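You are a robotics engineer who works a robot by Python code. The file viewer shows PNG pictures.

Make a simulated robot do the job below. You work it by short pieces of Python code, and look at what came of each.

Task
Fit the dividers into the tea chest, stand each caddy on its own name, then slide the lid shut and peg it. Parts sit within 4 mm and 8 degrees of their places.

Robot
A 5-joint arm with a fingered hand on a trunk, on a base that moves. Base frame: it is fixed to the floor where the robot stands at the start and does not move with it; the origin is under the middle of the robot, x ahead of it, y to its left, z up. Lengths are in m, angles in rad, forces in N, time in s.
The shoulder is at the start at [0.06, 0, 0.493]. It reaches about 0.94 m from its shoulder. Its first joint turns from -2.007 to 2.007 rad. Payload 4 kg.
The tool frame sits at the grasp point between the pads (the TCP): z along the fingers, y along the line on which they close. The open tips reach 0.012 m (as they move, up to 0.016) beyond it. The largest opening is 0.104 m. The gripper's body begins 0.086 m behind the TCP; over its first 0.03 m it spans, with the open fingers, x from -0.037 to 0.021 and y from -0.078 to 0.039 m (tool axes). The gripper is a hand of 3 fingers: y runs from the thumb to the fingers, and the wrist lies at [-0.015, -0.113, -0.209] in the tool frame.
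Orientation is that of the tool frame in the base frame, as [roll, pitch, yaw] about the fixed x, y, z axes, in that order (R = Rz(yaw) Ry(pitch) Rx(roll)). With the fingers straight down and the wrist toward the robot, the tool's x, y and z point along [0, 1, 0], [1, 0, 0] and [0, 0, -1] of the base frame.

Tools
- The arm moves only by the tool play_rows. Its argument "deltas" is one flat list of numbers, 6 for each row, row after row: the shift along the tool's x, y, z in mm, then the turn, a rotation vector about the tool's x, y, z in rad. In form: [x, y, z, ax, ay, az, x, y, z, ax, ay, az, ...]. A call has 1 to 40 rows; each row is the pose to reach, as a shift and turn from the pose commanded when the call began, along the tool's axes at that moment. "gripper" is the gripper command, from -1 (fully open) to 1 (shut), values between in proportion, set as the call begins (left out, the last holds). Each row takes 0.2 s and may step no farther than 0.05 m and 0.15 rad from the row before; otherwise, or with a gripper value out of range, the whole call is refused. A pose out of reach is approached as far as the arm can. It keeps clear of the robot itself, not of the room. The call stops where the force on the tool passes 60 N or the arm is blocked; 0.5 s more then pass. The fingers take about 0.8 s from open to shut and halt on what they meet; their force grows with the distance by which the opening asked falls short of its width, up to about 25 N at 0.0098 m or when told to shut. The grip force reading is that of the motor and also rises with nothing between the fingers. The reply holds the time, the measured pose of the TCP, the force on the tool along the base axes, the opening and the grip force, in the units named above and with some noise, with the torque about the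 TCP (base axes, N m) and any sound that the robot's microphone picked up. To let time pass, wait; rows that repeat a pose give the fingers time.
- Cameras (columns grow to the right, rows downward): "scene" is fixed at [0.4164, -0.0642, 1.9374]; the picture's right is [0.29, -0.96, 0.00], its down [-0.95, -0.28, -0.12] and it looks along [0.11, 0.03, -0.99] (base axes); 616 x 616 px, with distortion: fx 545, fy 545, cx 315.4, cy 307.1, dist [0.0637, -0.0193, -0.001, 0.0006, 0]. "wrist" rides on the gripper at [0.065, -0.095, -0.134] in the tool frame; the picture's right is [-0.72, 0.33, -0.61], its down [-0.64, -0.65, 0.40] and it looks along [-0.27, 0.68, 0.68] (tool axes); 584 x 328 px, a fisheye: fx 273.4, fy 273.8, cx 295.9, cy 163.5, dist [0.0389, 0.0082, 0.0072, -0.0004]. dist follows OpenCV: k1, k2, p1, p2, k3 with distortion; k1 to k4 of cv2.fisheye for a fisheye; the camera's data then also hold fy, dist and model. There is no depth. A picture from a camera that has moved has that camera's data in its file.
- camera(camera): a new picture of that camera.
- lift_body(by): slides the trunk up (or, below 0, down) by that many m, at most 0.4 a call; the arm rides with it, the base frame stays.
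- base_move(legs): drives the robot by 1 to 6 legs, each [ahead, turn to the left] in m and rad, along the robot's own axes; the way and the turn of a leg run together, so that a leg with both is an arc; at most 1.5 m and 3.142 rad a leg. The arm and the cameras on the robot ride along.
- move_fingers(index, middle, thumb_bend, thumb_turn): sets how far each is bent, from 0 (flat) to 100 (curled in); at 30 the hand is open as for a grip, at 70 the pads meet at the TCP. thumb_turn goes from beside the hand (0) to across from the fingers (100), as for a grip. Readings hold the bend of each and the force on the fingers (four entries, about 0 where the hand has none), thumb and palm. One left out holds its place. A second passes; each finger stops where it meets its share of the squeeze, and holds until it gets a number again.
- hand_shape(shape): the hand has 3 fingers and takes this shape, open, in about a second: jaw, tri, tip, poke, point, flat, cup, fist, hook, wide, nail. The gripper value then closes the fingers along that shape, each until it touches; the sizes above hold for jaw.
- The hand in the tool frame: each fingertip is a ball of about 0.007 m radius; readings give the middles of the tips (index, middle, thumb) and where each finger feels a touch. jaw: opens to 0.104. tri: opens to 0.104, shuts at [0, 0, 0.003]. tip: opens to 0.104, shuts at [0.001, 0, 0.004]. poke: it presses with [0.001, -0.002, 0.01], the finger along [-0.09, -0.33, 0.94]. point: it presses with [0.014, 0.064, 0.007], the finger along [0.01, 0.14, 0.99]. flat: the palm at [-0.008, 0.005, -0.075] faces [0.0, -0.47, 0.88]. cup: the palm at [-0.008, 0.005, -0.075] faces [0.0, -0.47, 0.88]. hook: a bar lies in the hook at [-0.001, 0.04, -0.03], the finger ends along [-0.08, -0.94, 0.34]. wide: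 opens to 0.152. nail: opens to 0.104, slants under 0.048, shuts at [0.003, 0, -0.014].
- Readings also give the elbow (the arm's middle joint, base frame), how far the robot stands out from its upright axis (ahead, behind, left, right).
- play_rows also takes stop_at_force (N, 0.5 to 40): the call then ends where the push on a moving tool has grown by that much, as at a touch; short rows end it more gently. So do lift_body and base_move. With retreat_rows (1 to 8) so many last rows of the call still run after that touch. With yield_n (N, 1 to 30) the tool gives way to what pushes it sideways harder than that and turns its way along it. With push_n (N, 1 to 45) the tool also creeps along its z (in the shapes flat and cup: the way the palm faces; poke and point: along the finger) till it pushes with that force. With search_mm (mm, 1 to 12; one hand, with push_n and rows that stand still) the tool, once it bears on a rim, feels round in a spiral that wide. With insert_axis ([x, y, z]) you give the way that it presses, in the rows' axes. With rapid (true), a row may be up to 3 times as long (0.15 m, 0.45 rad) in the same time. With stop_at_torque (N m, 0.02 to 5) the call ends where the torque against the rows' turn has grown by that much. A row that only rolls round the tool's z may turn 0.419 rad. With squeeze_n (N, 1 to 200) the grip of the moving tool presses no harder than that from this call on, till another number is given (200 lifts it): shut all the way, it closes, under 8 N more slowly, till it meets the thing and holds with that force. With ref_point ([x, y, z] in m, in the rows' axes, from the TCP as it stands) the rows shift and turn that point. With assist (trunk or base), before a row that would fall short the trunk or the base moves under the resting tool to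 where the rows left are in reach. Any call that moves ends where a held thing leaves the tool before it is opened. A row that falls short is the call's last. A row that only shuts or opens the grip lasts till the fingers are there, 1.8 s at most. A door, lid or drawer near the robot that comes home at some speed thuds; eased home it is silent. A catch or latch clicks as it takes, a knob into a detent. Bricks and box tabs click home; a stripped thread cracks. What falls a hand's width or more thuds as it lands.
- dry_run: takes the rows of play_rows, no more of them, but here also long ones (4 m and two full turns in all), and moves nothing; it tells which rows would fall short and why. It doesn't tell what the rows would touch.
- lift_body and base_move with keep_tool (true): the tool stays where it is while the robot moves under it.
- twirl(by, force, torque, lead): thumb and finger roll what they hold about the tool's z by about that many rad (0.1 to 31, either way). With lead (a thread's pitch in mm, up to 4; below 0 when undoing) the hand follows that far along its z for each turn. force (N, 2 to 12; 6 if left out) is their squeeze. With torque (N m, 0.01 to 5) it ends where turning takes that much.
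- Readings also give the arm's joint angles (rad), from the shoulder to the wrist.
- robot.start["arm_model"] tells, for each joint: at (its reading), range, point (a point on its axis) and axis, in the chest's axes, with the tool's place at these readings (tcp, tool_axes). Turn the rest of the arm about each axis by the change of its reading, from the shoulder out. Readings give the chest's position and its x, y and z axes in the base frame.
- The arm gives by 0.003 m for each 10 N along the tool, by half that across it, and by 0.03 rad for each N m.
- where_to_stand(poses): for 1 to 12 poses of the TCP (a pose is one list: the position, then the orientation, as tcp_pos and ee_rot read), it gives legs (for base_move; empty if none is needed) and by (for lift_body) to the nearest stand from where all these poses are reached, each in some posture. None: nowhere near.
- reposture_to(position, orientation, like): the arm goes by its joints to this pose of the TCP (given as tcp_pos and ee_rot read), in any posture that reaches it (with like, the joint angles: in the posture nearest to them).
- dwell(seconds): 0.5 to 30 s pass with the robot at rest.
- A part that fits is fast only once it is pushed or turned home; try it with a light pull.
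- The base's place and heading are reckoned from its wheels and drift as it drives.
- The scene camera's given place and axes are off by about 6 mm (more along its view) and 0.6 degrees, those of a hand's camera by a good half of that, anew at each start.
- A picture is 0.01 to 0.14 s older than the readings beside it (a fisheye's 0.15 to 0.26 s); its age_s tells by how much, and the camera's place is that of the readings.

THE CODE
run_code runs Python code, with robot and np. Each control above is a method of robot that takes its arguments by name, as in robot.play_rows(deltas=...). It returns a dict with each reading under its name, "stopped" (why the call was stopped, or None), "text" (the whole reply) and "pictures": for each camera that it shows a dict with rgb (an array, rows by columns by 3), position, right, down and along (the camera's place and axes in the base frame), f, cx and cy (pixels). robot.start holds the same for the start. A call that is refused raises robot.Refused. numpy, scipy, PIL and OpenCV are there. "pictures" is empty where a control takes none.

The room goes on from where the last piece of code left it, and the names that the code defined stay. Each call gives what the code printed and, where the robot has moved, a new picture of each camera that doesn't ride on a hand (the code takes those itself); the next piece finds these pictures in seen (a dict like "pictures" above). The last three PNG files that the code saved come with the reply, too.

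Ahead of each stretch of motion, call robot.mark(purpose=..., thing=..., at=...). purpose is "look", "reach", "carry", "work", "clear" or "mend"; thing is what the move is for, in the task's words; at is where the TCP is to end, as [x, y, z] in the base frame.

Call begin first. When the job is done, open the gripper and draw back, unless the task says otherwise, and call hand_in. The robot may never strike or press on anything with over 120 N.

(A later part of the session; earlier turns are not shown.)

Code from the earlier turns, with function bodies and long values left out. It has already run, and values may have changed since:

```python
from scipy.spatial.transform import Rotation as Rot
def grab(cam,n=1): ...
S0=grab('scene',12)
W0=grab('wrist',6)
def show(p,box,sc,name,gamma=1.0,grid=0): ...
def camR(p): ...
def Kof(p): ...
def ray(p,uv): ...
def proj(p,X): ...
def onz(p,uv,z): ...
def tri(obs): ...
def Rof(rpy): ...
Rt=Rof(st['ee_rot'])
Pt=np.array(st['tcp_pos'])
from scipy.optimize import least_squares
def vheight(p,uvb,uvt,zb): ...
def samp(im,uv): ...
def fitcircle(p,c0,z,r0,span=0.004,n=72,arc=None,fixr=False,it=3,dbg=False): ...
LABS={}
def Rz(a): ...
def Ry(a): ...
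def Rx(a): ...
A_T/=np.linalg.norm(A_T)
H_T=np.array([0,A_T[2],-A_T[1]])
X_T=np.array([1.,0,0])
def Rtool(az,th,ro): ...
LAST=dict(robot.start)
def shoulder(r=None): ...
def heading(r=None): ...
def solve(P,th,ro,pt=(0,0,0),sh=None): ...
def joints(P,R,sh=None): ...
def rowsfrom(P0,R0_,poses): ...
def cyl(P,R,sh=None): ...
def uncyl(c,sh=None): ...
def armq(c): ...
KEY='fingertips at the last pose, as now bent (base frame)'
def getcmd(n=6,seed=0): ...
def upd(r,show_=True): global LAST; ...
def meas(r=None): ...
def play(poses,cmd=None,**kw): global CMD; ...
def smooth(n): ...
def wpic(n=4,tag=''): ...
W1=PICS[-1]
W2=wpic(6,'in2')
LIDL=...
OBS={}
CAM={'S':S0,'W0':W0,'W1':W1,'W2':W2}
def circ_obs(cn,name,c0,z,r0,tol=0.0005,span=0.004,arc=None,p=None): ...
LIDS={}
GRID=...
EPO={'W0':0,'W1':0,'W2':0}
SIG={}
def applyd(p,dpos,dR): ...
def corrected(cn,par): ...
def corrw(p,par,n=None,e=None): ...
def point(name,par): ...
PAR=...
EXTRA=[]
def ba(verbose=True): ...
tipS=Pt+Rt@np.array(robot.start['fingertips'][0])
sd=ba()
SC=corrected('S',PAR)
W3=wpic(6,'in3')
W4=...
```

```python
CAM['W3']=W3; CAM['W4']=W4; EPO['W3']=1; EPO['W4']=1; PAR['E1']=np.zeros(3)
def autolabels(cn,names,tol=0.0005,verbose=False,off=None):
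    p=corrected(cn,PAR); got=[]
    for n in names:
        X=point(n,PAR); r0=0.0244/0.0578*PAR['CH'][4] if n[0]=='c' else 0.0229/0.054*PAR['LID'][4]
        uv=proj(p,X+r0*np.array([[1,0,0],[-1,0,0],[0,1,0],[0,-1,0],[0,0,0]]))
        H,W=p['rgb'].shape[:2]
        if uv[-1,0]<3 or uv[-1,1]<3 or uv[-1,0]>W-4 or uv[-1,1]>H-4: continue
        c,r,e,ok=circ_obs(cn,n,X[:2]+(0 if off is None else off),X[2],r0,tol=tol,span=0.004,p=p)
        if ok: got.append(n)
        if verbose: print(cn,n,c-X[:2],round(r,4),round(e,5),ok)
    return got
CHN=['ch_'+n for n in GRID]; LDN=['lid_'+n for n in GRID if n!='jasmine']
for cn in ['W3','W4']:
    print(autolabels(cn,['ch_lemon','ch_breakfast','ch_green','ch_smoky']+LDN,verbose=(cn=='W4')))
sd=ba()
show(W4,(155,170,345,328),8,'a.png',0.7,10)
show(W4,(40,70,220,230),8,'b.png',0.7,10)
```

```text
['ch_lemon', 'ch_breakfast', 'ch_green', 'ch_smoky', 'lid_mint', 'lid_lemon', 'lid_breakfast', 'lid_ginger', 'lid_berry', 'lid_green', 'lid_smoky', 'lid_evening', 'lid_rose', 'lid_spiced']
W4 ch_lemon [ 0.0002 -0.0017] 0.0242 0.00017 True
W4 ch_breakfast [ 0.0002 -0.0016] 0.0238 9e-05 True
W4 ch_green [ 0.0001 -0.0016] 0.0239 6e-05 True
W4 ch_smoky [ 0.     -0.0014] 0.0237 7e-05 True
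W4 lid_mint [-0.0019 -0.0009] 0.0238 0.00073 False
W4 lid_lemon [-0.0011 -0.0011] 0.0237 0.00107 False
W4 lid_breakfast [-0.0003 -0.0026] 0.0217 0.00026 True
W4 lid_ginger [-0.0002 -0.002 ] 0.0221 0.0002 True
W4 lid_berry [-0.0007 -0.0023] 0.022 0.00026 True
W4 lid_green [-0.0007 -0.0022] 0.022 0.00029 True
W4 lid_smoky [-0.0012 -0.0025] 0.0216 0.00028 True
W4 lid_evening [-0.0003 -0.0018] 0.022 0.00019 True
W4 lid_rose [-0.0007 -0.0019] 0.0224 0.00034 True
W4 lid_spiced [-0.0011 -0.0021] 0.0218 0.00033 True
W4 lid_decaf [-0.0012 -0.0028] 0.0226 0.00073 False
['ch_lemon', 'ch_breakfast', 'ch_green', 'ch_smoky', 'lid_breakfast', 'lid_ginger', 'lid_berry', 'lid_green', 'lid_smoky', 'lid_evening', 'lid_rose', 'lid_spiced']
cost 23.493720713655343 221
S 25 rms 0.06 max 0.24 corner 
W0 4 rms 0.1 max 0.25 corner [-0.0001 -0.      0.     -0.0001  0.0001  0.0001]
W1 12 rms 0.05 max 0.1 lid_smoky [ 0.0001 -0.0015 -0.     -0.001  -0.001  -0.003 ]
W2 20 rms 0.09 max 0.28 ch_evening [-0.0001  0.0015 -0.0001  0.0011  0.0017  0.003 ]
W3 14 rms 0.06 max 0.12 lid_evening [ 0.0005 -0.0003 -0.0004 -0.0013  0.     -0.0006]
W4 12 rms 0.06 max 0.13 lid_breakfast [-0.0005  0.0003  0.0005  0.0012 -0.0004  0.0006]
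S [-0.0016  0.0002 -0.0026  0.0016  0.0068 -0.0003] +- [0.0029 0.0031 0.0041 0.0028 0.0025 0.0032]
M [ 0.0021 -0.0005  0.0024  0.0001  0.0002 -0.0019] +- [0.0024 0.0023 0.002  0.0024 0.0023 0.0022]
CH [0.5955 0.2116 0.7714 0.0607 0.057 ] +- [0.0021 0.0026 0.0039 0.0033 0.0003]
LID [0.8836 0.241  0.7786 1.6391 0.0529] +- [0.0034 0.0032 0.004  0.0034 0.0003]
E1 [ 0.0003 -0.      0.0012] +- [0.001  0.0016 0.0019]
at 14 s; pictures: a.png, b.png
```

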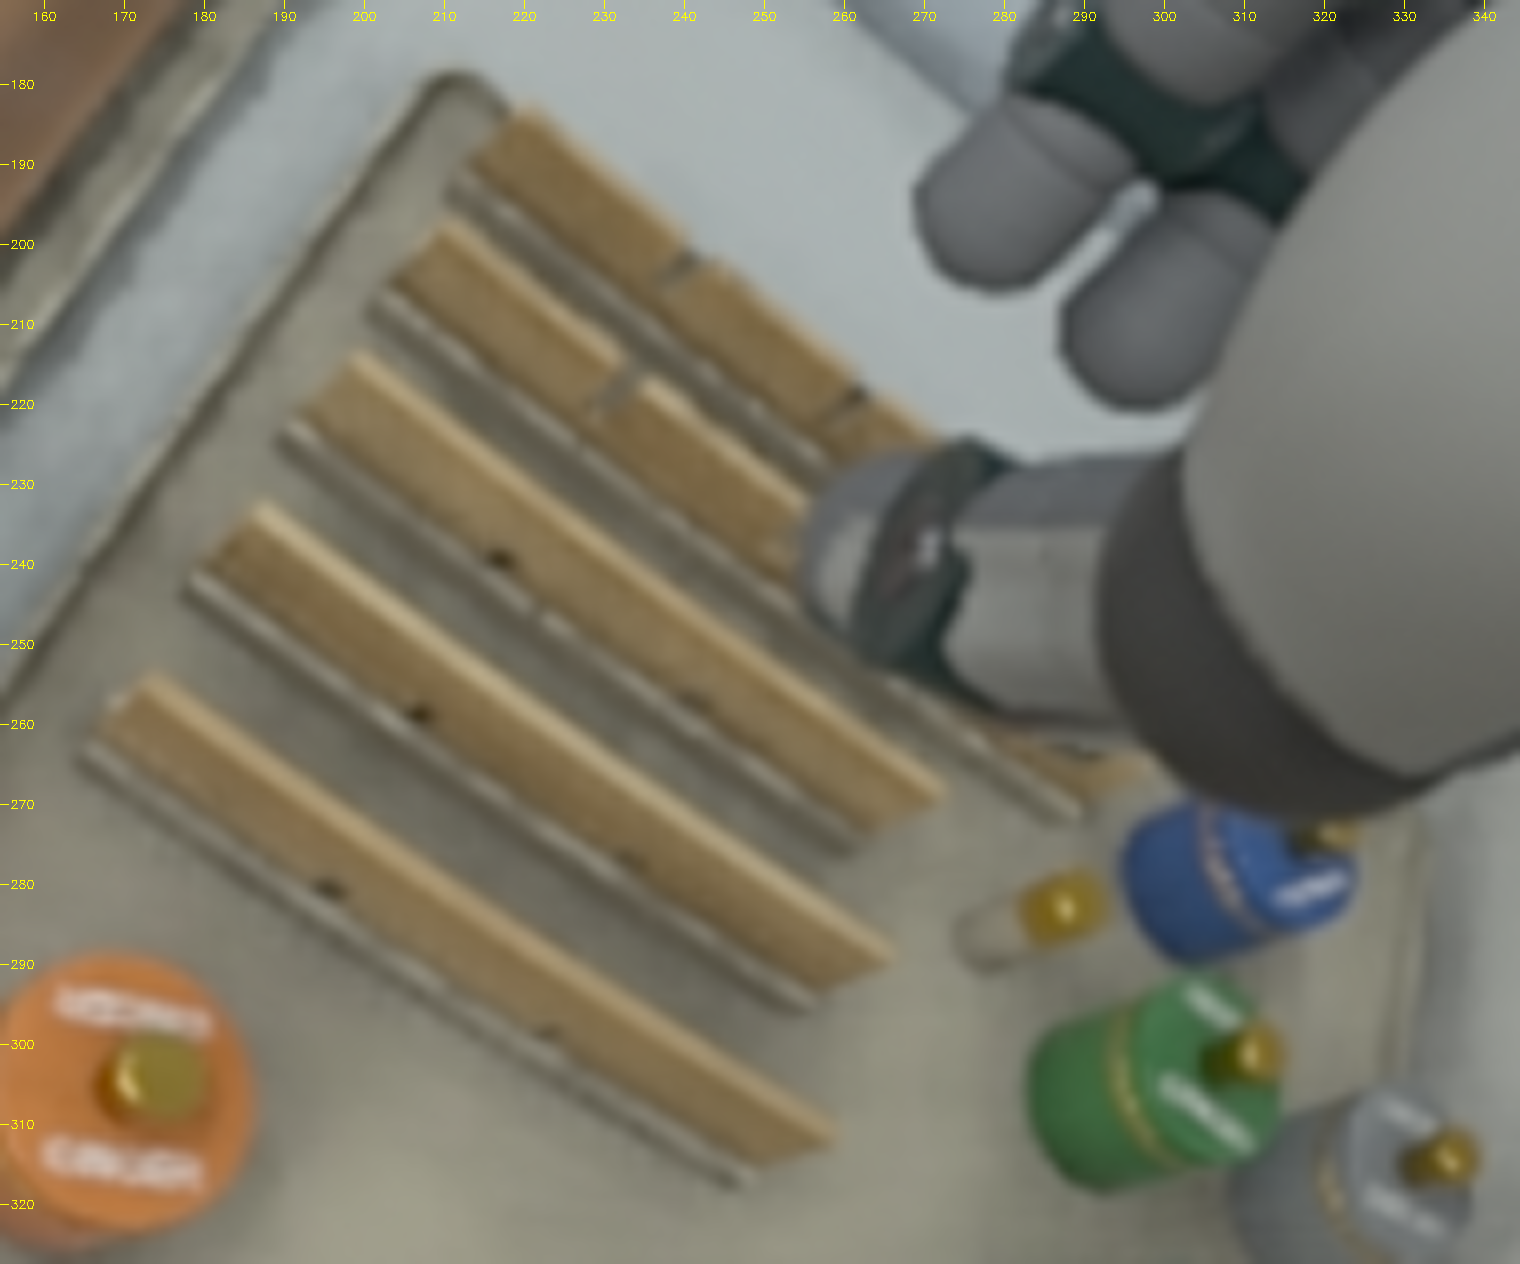

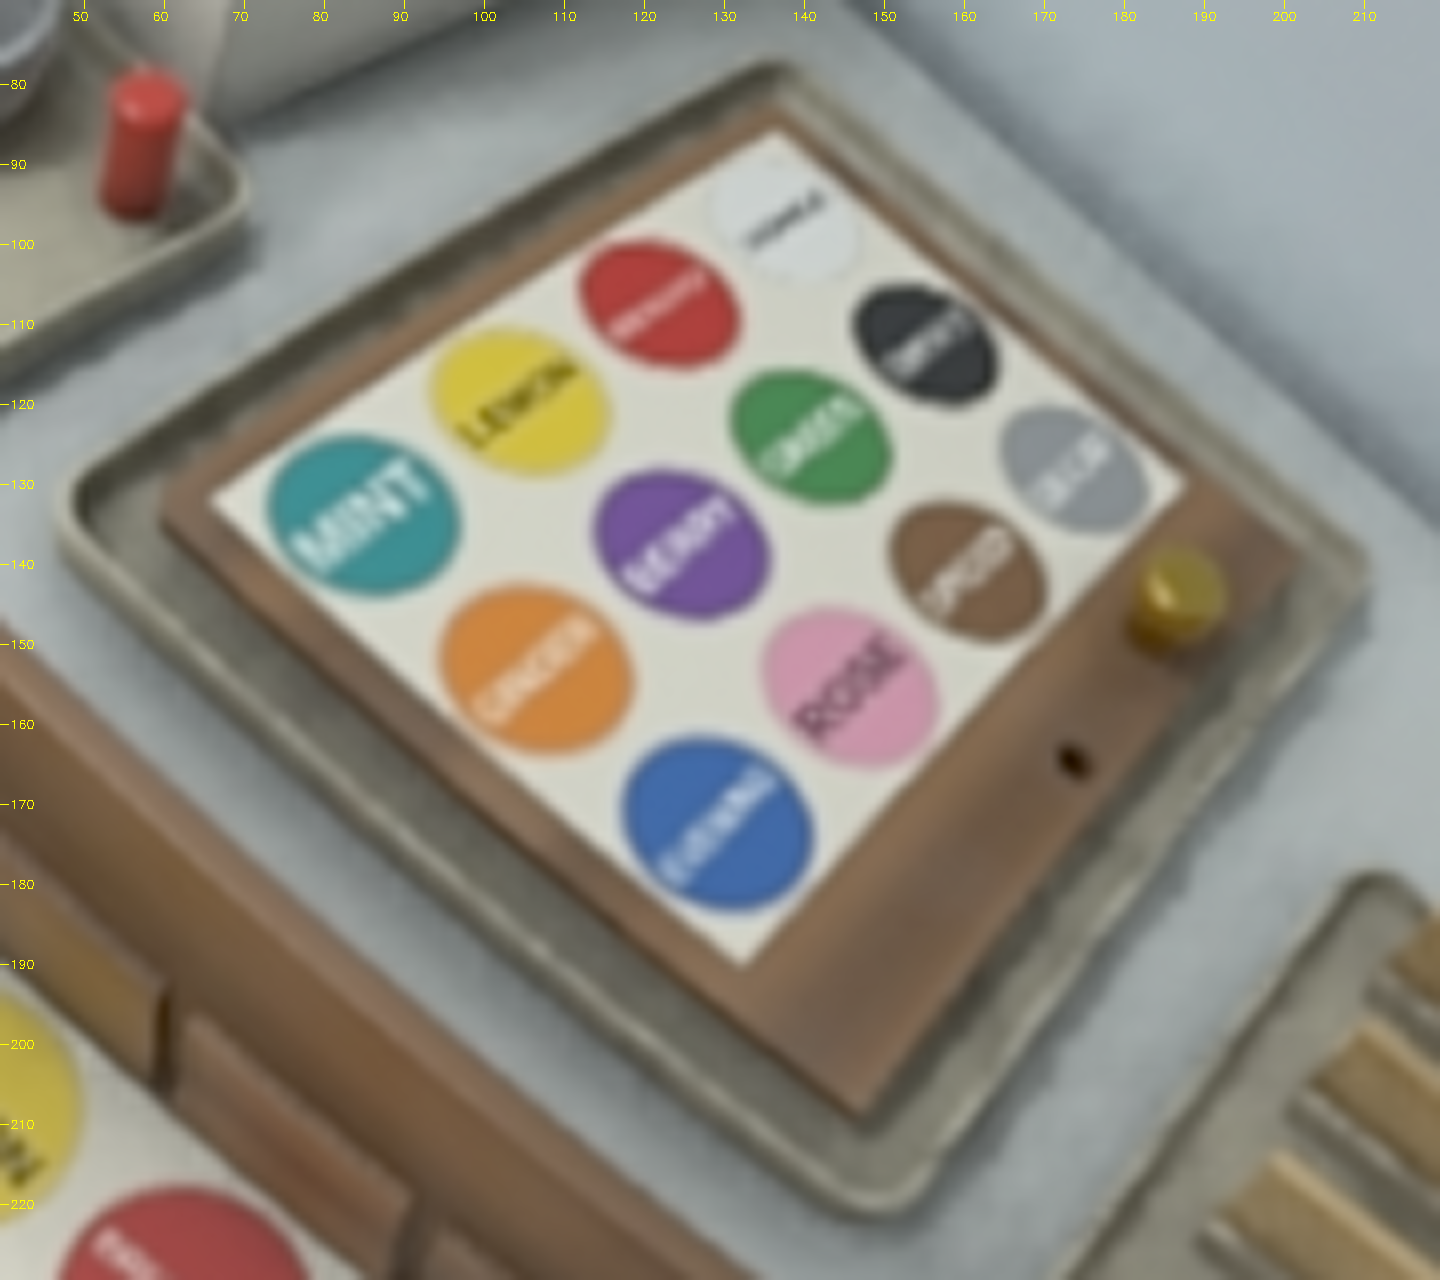

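```python
C={c:corrected(c,PAR) for c in CAM}
def T3(**kw): return tri([(C[c],uv) for c,uv in kw.items()])
def chest_uv(X): g=PAR['CH']; return Rz(-g[3])@(X-g[:3])
for n,kw in dict(L2l=dict(S=(335.2,131.7),W4=(220.3,183),W1=(284,107.3)),L1l=dict(S=(329.3,151.8),W4=(210.5,197),W1=(277.5,114.8)),
 S1l=dict(S=(323.6,171.5),W4=(199,214),W1=(271.3,124.8)),S2l=dict(S=(317.8,191.6),W4=(187,233.3),W1=(263.5,136.3)),S3l=dict(S=(311.8,212.1),W4=(173.3,254.5),W1=(254,150.3)),
 S1r=dict(S=(401.5,191.7),W4=(272.3,268.7)),S2r=dict(S=(395.8,212.2),W4=(265.8,288.5)),S3r=dict(S=(390.2,232.7),W4=(259,311)),
 peg=dict(S=(421.2,199.5),W4=(289.5,282)),knobL=dict(S=(293.9,107.8),W4=(187.3,143),W1=(250,70.5)),orange=dict(S=(318,245.8),W4=(175.3,303.8),W1=(267,187)),
 pink=dict(S=(308.6,281.6),W1=(249.3,233.2)),railS3=dict(S=(312,219),W4=(165.3,263),W1=(243,164))).items():
    print(n,*T3(**kw))
for n,kw in dict(BRtop=dict(S=(282.6,212.8),W1=(239.5,113)),BLtop=dict(S=(165.3,185.2),W1=(106.5,-0.5)),hasp=dict(S=(200.8,294.4),W1=(29.6,136.7)),FRtop=dict(S=(260.3,302.6),W1=(160,223.5)),
   FRbot=dict(S=(264.5,306.8),W1=(133,257)),g1top=dict(S=(198.5,203),W1=(121,50.7)),g2top=dict(S=(224.5,209),W1=(150.3,76.5)),g3top=dict(S=(250.5,215.2),W1=(182.5,104.8)),gL1bot=dict(S=(172,226.8),W1=(58,61.5)),gL2bot=dict(S=(164.8,251.5),W1=(21,79))).items():
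    X,e=T3(**kw); print(n,X,chest_uv(X),e)
print(onz(C['S'],[(438,157.8),(432.5,178.3)],0.805))
```

```text
L2l [0.9129 0.0442 0.8027] [array([0.2, 0. ]), array([0.2, 0.3]), array([-0.3, -0.4])]
L1l [0.8671 0.0447 0.8032] [array([-0.2, -0.4]), array([-0.4,  0.4]), array([0.4, 0.1])]
S1l [0.8214 0.0439 0.803 ] [array([-0.2, -0.1]), array([ 0., -0.]), array([0.1, 0.2])]
S2l [0.7754 0.043  0.8032] [array([-0.2, -0. ]), array([-0.3, -0.5]), array([0.5, 0.6])]
S3l [0.7294 0.0426 0.803 ] [array([-0.2, -0.2]), array([-0.6, -0.4]), array([0.8, 0.8])]
S1r [ 0.8268 -0.1286  0.8   ] [array([0. , 0.1]), array([-0. , -0.1])]
S2r [ 0.7806 -0.129   0.8004] [array([-0. , -0.1]), array([0. , 0.2])]
S3r [ 0.7339 -0.1298  0.8016] [array([-0., -0.]), array([-0.,  0.])]
peg [ 0.8215 -0.1727  0.8031] [array([-0.1, -0.2]), array([0. , 0.2])]
knobL [0.9414 0.1475 0.7968] [array([-0.5, -0.2]), array([-0.1,  0.1]), array([0.4, 0.4])]
orange [0.6586 0.0074 0.8252] [array([-0. , -0.2]), array([-0.7, -0.2]), array([0.7, 0.5])]
pink [0.5807 0.0043 0.8258] [array([-0., -0.]), array([0. , 0.1])]
railS3 [0.7229 0.0409 0.7744] [array([-0.4, -0.3]), array([0.1, 0.2]), array([0.2, 0.4])]
BRtop [0.6968 0.0949 0.8538] [ 0.0941 -0.1226  0.0824] [array([-0.5, -0.2]), array([0.5, 0.7])]
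BLtop [0.6843 0.3392 0.8497] [0.0965 0.122  0.0783] [array([ 0.6, -0.2]), array([-0.8, -0.5])]
hasp [0.4906 0.2046 0.8417] [-0.1051 -0.0005  0.0703] [array([-0.2,  0.1]), array([0.5, 0.1])]
FRtop [0.5084 0.0831 0.8528] [-0.0947 -0.123   0.0815] [array([-0.1, -0.1]), array([0.2, 0.2])]
FRbot [0.5097 0.0832 0.7634] [-0.0934 -0.123  -0.008 ] [array([0.2, 0.1]), array([-0.2, -0.4])]
g1top [0.677  0.2754 0.8115] [0.0853 0.0587 0.0402] [array([ 0.3, -0. ]), array([-0.4, -0.3])]
g2top [0.6804 0.2188 0.8119] [0.0852 0.0021 0.0406] [array([0.4, 0. ]), array([-0.4, -0.4])]
g3top [0.6832 0.1613 0.8124] [ 0.0845 -0.0555  0.041 ] [array([0.8, 0.2]), array([-0.9, -1. ])]
gL1bot [0.6191 0.3262 0.7722] [0.0305 0.113  0.0009] [array([ 0.2, -0.1]), array([-0.3, -0.1])]
gL2bot [0.5635 0.326  0.7667] [-0.025   0.1161 -0.0047] [array([ 0.2, -0.1]), array([-0.3, -0.1])]
[[ 0.918  -0.1823  0.805 ]
 [ 0.8715 -0.1832  0.805 ]]
at 14 s; pictures: none, as the robot has not moved
```

```python
def tilt(v): v=np.array(v).reshape(-1,3); return np.c_[v@X_T,v@H_T,v@A_T]*1000   # x,h,down in mm
robot.mark(purpose='reach',thing='long divider',at=[0.869,-0.06,0.80])
upd(robot.move_fingers(index=68,middle=90,thumb_bend=70,thumb_turn=65))
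print(tilt(LAST['fingertips']))
F1=wpic(4,'f1'); show(F1,(150,60,450,328),4,'a.png',0.6,10);
```

```text
stop: None | t 14.8 tcp [0.6517, 0.0312, 1.08] [2.917, 0.001, 1.604] F [-0.8, 0.0, 0.0] T [0.03, 0.01, 0.0] w 0.0143 gf 0.1
   bend [68.0, 84.0, 69.0, 84.0] ff [0.1, 0.0, 0.0, 0.1, 0.1, 0.0] tips [[0.0059, 0.0099, 0.004], [-0.0098, -0.0165, -0.0247], [0.0279, -0.0094, 0.0016]] q [-0.033, -0.201, 0.0, 2.231, 0.0, 0.243, 0.0] chest [0.1322, 0.0008, 1.0408]
    {'mean force': [0.01, -0.01, 0.03]}
[[  5.9      5.4991   9.1526]
 [ -9.8      1.6876 -29.6562]
 [ 27.9     -8.47    -4.3793]]
at 15 s; pictures: scene, a.png
```

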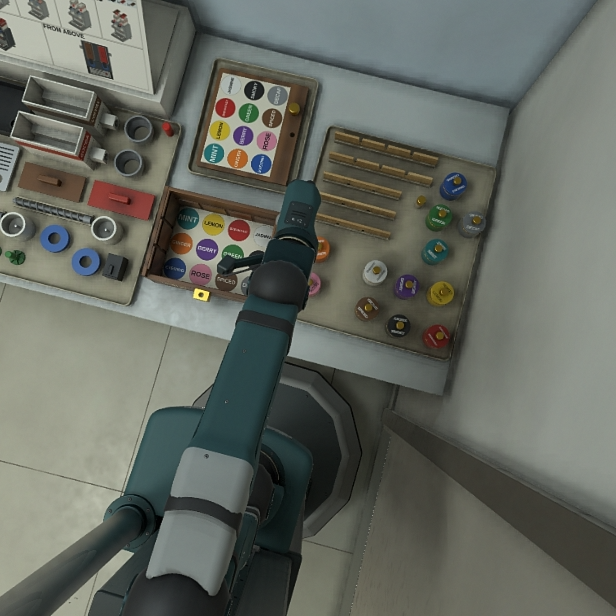

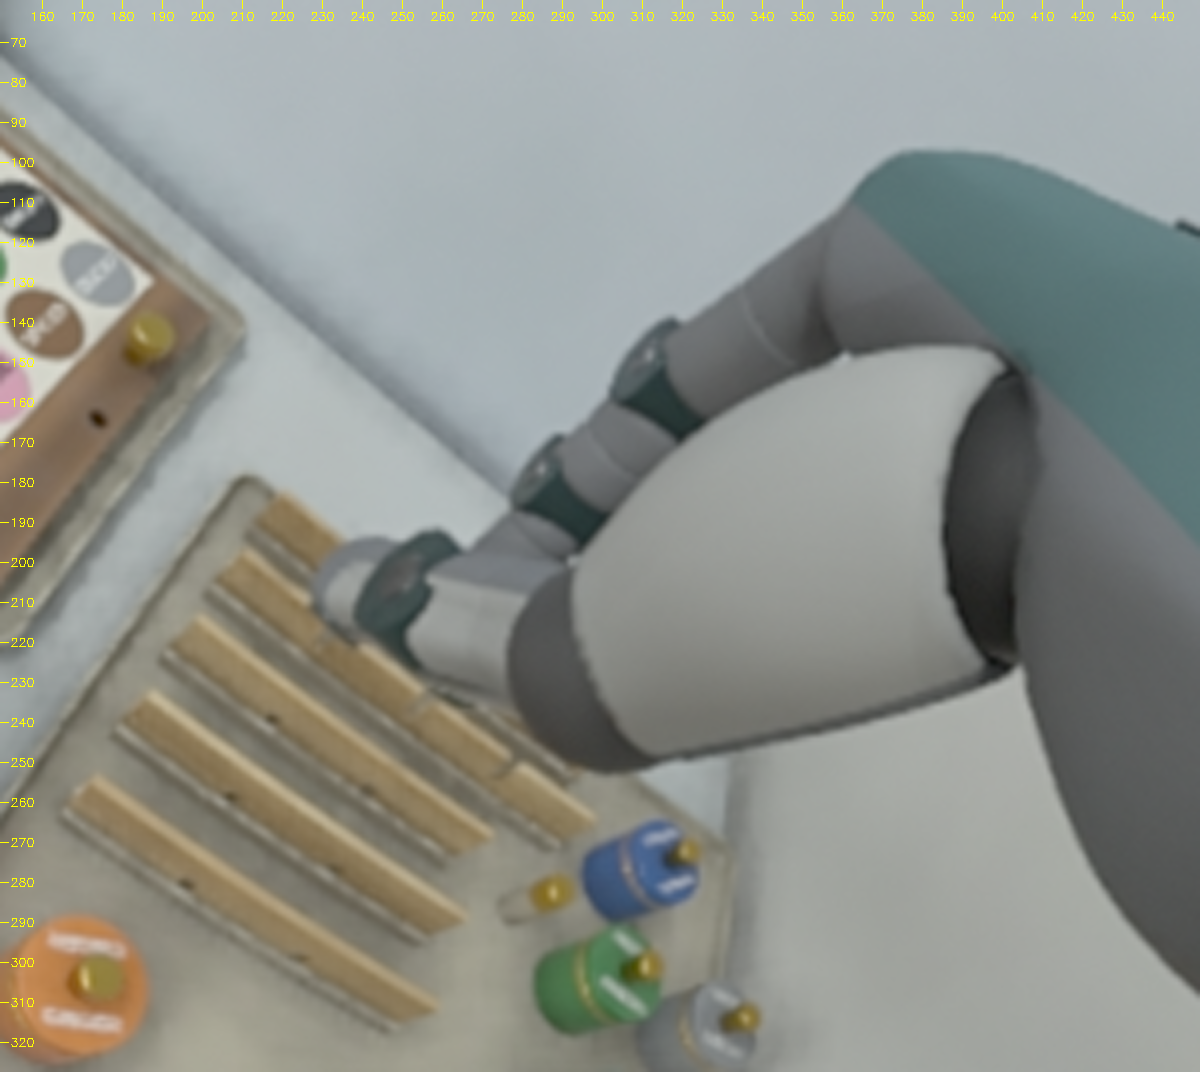

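```python
Pc,Rc=W4['cmd']
r=robot.dry_run(deltas=[0,0,0,0,0,0]); print(r['text']); print((np.array(r[KEY])-Pc)@Rc)
print(LAST['text'])
F1b=grab('wrist',4); print(abs(F1b['rgb']-F1['rgb']).mean(), F1b['age_s'])
S3=grab('scene',4)
show(S3,(255,160,345,260),8,'a.png',0.6,10);
```

```text
every row is in reach
fingertips at the last pose, as now bent (base frame): [[0.662, 0.037, 1.078], [0.631, 0.02, 1.101], [0.641, 0.058, 1.077]]
[[ 0.006   0.0101  0.0044]
 [-0.01   -0.0156 -0.025 ]
 [ 0.0277 -0.01    0.0009]]
clock: 14.8
tcp_pos: [0.6517, 0.0312, 1.08]
ee_rot: [2.917, 0.001, 1.604]
wrist_force: [-0.8, 0.0, 0.0]
mean force: [0.01, -0.01, 0.03]
torque: [0.03, 0.01, 0.0]
grip_width: 0.0143
finger_force: 0.1
shape: fingers
bend: [68.0, 84.0, 69.0, 84.0]
finger forces: [0.1, 0.0, 0.0, 0.1, 0.1, 0.0]
fingertips: [[0.0059, 0.0099, 0.004], [-0.0098, -0.0165, -0.0247], [0.0279, -0.0094, 0.0016]]
joint angles: [-0.033, -0.201, 0.0, 2.231, 0.0, 0.243, 0.0]
elbow: [0.1622, 0.0015, 1.3818]
trunk travel left (down, up): [-0.557, 0.433]
robot x, y, heading: [0.1301, 0.0016, 0.001]
stands out: [0.551, 0.286, 0.326, 0.326]
chest position: [0.1322, 0.0008, 1.0408]
chest axes: [[1.0, 0.0002, 0.0], [-0.0002, 1.0, -0.0001], [0.0, 0.0001, 1.0]]
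4.196918 0.206
at 15 s; pictures: scene, a.png
```

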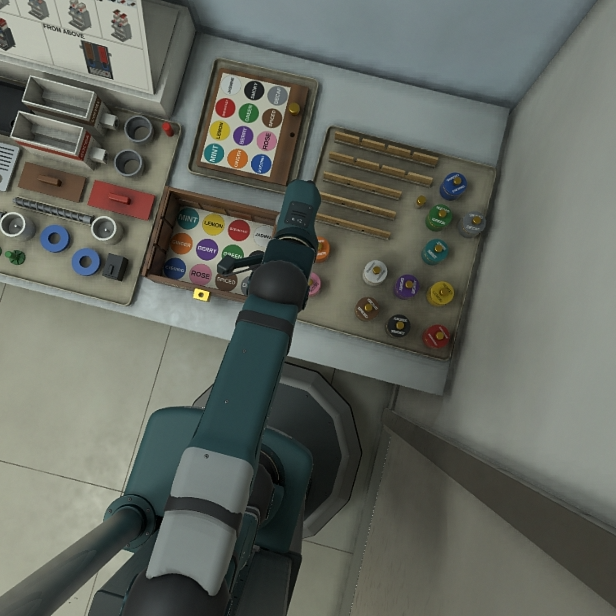

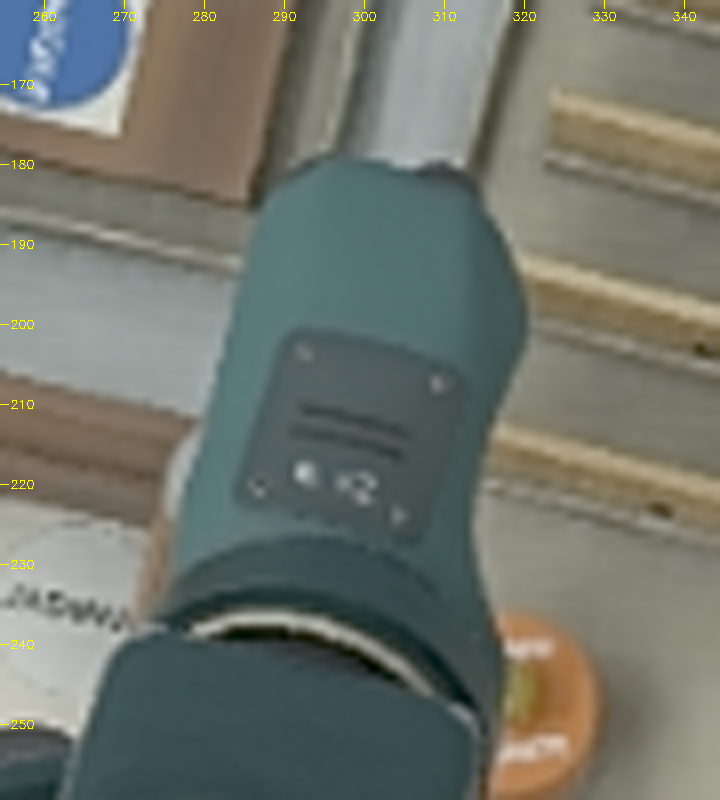

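```python
upd(robot.move_fingers(index=72,thumb_bend=78,thumb_turn=55))
print(tilt(LAST['fingertips']))
F2=wpic(4,'f2'); show(F2,(200,100,420,280),5,'a.png',0.6,10);
```

```text
stop: None | t 16.1 tcp [0.6517, 0.0312, 1.0801] [2.917, 0.001, 1.604] F [-0.4, 0.5, 0.3] T [0.01, 0.02, 0.02] w 0.0199 gf 0.1
   bend [72.0, 90.0, 81.0, 74.0] ff [0.0, 0.1, 0.0, 0.0, 0.0, 0.1] tips [[0.0059, 0.0024, 0.0022], [-0.0087, -0.0147, -0.0384], [0.039, 0.0056, -0.0085]] q [-0.033, -0.201, 0.0, 2.231, 0.0, 0.243, 0.0] chest [0.1322, 0.0008, 1.0408]
    {'mean force': [-0.43, -0.01, 0.07]}
[[  5.9      0.5927   3.2014]
 [ -8.7     11.3701 -39.5142]
 [ 39.       9.5878  -3.4181]]
at 16 s; pictures: scene, a.png
```

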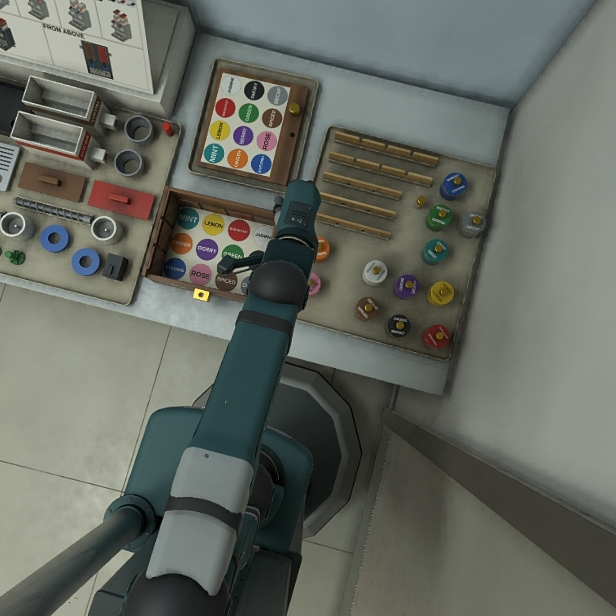

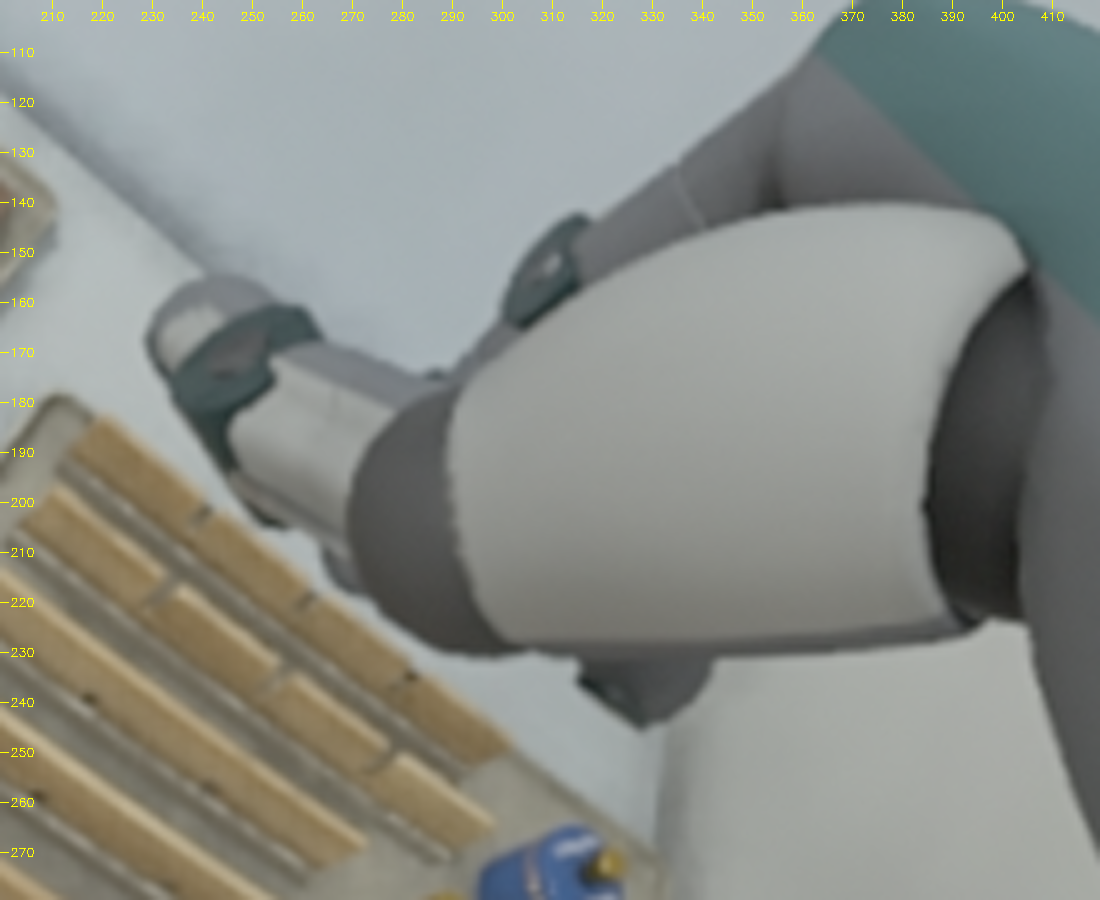

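```python
def toolcam(par=None):
    p=W1; P,R=p['tcp']; q=corrw(p,par or PAR); q=applyd(q,R.T@(q['position']-P),R.T); return q
TC=toolcam(); print(TC['position'])
def onx(p,uv,x):
    d=ray(p,uv)[0]; return p['position']+d*(x-p['position'][0])/d[0]
for n,tp in [('W0',robot.start['fingertips']),('W1',W1['tips']),('F1',F1['tips']),('F2',F2['tips'])]: print(n,proj(TC,tp).ravel())
for b,pip,dip in [(30,(322,131.3),(305,142.5)),(64,(312.3,145.5),(287.3,173)),(68,(311,150),(285.7,178)),(72,(309.5,153.5),None)]:
    a=onx(TC,pip,0.0089+0.0088); print(b,'PIP',a,tilt(a))
    if dip: a=onx(TC,dip,0.0074+0.008); print(b,'DIP',a,tilt(a))
```

```text
[ 0.0627 -0.0919 -0.1344]
W0 [303.235  155.7396 317.9186 169.7154 242.8185 302.4829]
W1 [282.3318 195.2375 300.5856 211.445  272.6967 239.959 ]
F1 [280.0223 202.5349 313.6772 239.6661 242.9759 202.9037]
F2 [277.3358 210.4    330.7987 230.0654 248.1033 167.2314]
30 PIP [ 0.0177  0.045  -0.0351] [[17.7    57.0373 -0.9806]]
30 DIP [ 0.0154  0.0535 -0.0113] [[15.4    49.5526 23.134 ]]
64 PIP [ 0.0177  0.0332 -0.0308] [[17.7    45.0285 -4.6367]]
64 DIP [ 0.0154  0.0231 -0.008 ] [[15.4    23.2469  7.5267]]
68 PIP [ 0.0177  0.0279 -0.0319] [[17.7    41.4961 -8.713 ]]
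68 DIP [ 0.0154  0.0175 -0.0096] [[15.4    19.7683  2.9183]]
72 PIP [ 0.0177  0.0244 -0.0321] [[ 17.7     38.8389 -10.9594]]
at 16 s; pictures: none, as the robot has not moved
```

```python
def untilt(x,h,d): return (x*X_T+h*H_T+d*A_T)/1000
def E2W(X,ep):  # reckoned -> world
    e=PAR['E%d'%ep]; return Rz(e[2])@np.array(X)+np.array([e[0],e[1],0])
def W2E(X,ep):
    e=PAR['E%d'%ep]; return Rz(-e[2])@(np.array(X)-np.array([e[0],e[1],0]))
EP=1
def vro(P,yawx,pt,th=np.pi):
    "roll that gives tool x the azimuth yawx"
    ro=np.pi/2-yawx
    for i in range(6):
        _,R,az=solve(P,th,ro,pt); ro+=((np.arctan2(R[1,0],R[0,0])-yawx+np.pi)%(2*np.pi)-np.pi)
    return ro
def state(P,R,pt):
    j=joints(P,R); return np.r_[P+R@pt,j['th'],j['ro']]
def plan(ways,pt,cmd,v=0.04,w=0.13,blend=0.03,hold=0,nmin=2,ease=0.35):
    "ways: list of [x,y,z,th,ro] for tool point pt; corners blended; returns rows"
    pt=np.array(pt); W=np.array([state(*cmd,pt)]+[list(a) for a in ways],float)
    sc=np.array([1,1,1,v/w,v/w]); pts=[W[0]]
    for i in range(1,len(W)-1):
        a,b,c=W[i-1],W[i],W[i+1]; la=np.linalg.norm((b-a)*sc); lc=np.linalg.norm((c-b)*sc)
        bl=blend[i-1] if hasattr(blend,'__len__') else blend
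        p0=b+(a-b)*min(bl/la,0.5 if i>1 else 0.999); p1=b+(c-b)*min(bl/lc,0.5 if i<len(W)-2 else 0.999)
        for t in np.linspace(0,1,12): pts.append((1-t)**2*p0+2*t*(1-t)*b+t*t*p1)
    pts.append(W[-1]); pts=np.array(pts); L=np.r_[0,np.cumsum(np.linalg.norm(np.diff(pts,axis=0)*sc,axis=1)+1e-9)]
    n=max(nmin,int(np.ceil(L[-1]/v*(ease+(1-ease)*np.pi/2))))
    while True:
        t=np.linspace(0,1,n+1)[1:]; ss=ease*t+(1-ease)*(0.5-0.5*np.cos(np.pi*t))
        Q=np.array([np.interp(ss*L[-1],L,pts[:,k]) for k in range(5)]).T
        poses=[solve(q[:3],q[3],q[4],pt)[:2] for q in Q]; al=[cmd]+poses
        if all(np.linalg.norm(a[0]-b[0])<0.0495 and Rot.from_matrix(a[1].T@b[1]).magnitude()<0.148 for a,b in zip(al,al[1:])): break
        n+=1
    return poses+[poses[-1]]*hold
def go(ways,pt,cmd=None,dry=False,pl={},**kw):
    cmd=cmd or getcmd()[:2]; poses=plan(ways,pt,cmd,**pl)
    r=robot.dry_run(deltas=rowsfrom(*cmd,poses)); ok=r['text'].startswith('every row')
    if dry or not ok:
        print(len(poses),r['text'],joints(*poses[-1])); return poses if dry else None
    return play(poses,cmd,**kw)
PTL=untilt(17,9,-3)
L1c=W2E([0.8702,-0.069,0.803],1); g=L1c+np.array([-0.0004,0.012,0.05])
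yx=np.radians(1.7-5.4); ro=vro(g,yx,PTL); print(g,ro)
P,R,az=solve(g,np.pi,ro,PTL); print(joints(P,R))
robot.mark(purpose='reach',thing='long divider',at=list(P))
go([[*g,np.pi,ro]],PTL,pl=dict(hold=1,v=0.045,w=0.14))
W5=wpic(6,'hov'); W5['cmd']=CMD; print(CMD[0],Rot.from_matrix(CMD[1]).as_euler('xyz')); show(W5,(0,0,584,328),2.5,'a.png',0.7,20);
```

```text
[ 0.8694 -0.058   0.853 ] 1.5071434822304584
{'az': np.float64(-0.12823002792499344), 'th': np.float64(3.141592653589793), 'ro': np.float64(1.5071434822304584), 'off': np.float64(2.4233620887066732e-17), 'r': np.float64(0.6488104957055153), 'dz': np.float64(0.04458022338498102), 'D': np.float64(0.650340261443724)}
stop: None | t 20.6 tcp [0.8517, -0.0483, 0.8502] [-2.494, 0.0, -0.065] F [-0.3, 0.0, -0.5] T [-0.02, -0.01, 0.03] w 0.0209 gf 0.0
   bend [72.0, 90.0, 84.0, 75.0] ff [0.0, 0.1, 0.0, 0.0, 0.0, 0.0] tips [[0.0059, 0.0024, 0.0022], [-0.0087, -0.0147, -0.0384], [0.0396, 0.0053, -0.0088]] q [0.127, 1.009, 0.0, 0.967, 0.0, 1.166, 1.506] chest [0.132, 0.0008, 1.0408]
    {"joints allow a turn about the tool's z of": [0.175, 0.0]}
[ 0.853  -0.0479  0.85  ] [-2.4958  0.     -0.0646]
at 21 s; pictures: scene, a.png
```

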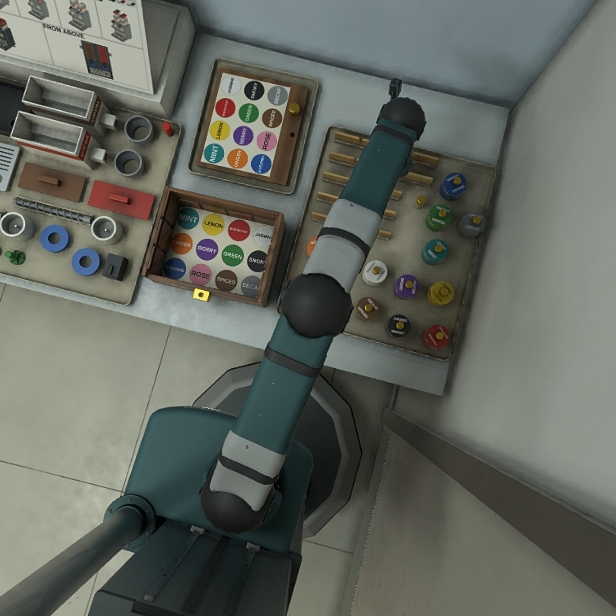

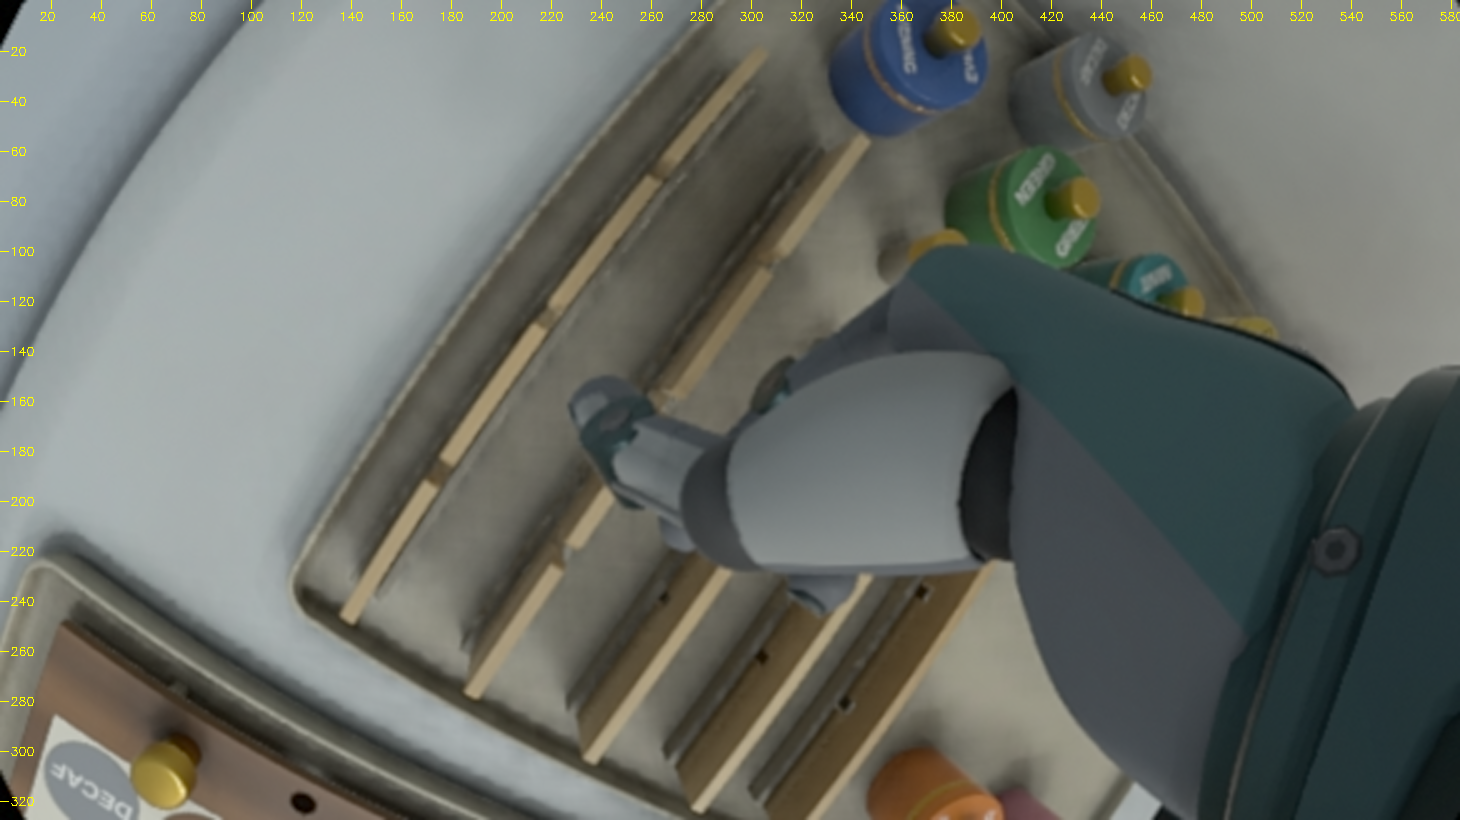

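```python
show(W5,(120,170,350,328),6.5,'a.png',0.7,10)
show(W5,(200,0,470,175),5.5,'b.png',0.7,10)
show(W5,(0,215,150,328),7,'c.png',0.7,10);
```

```text
at 21 s; pictures: a.png, b.png, c.png
```

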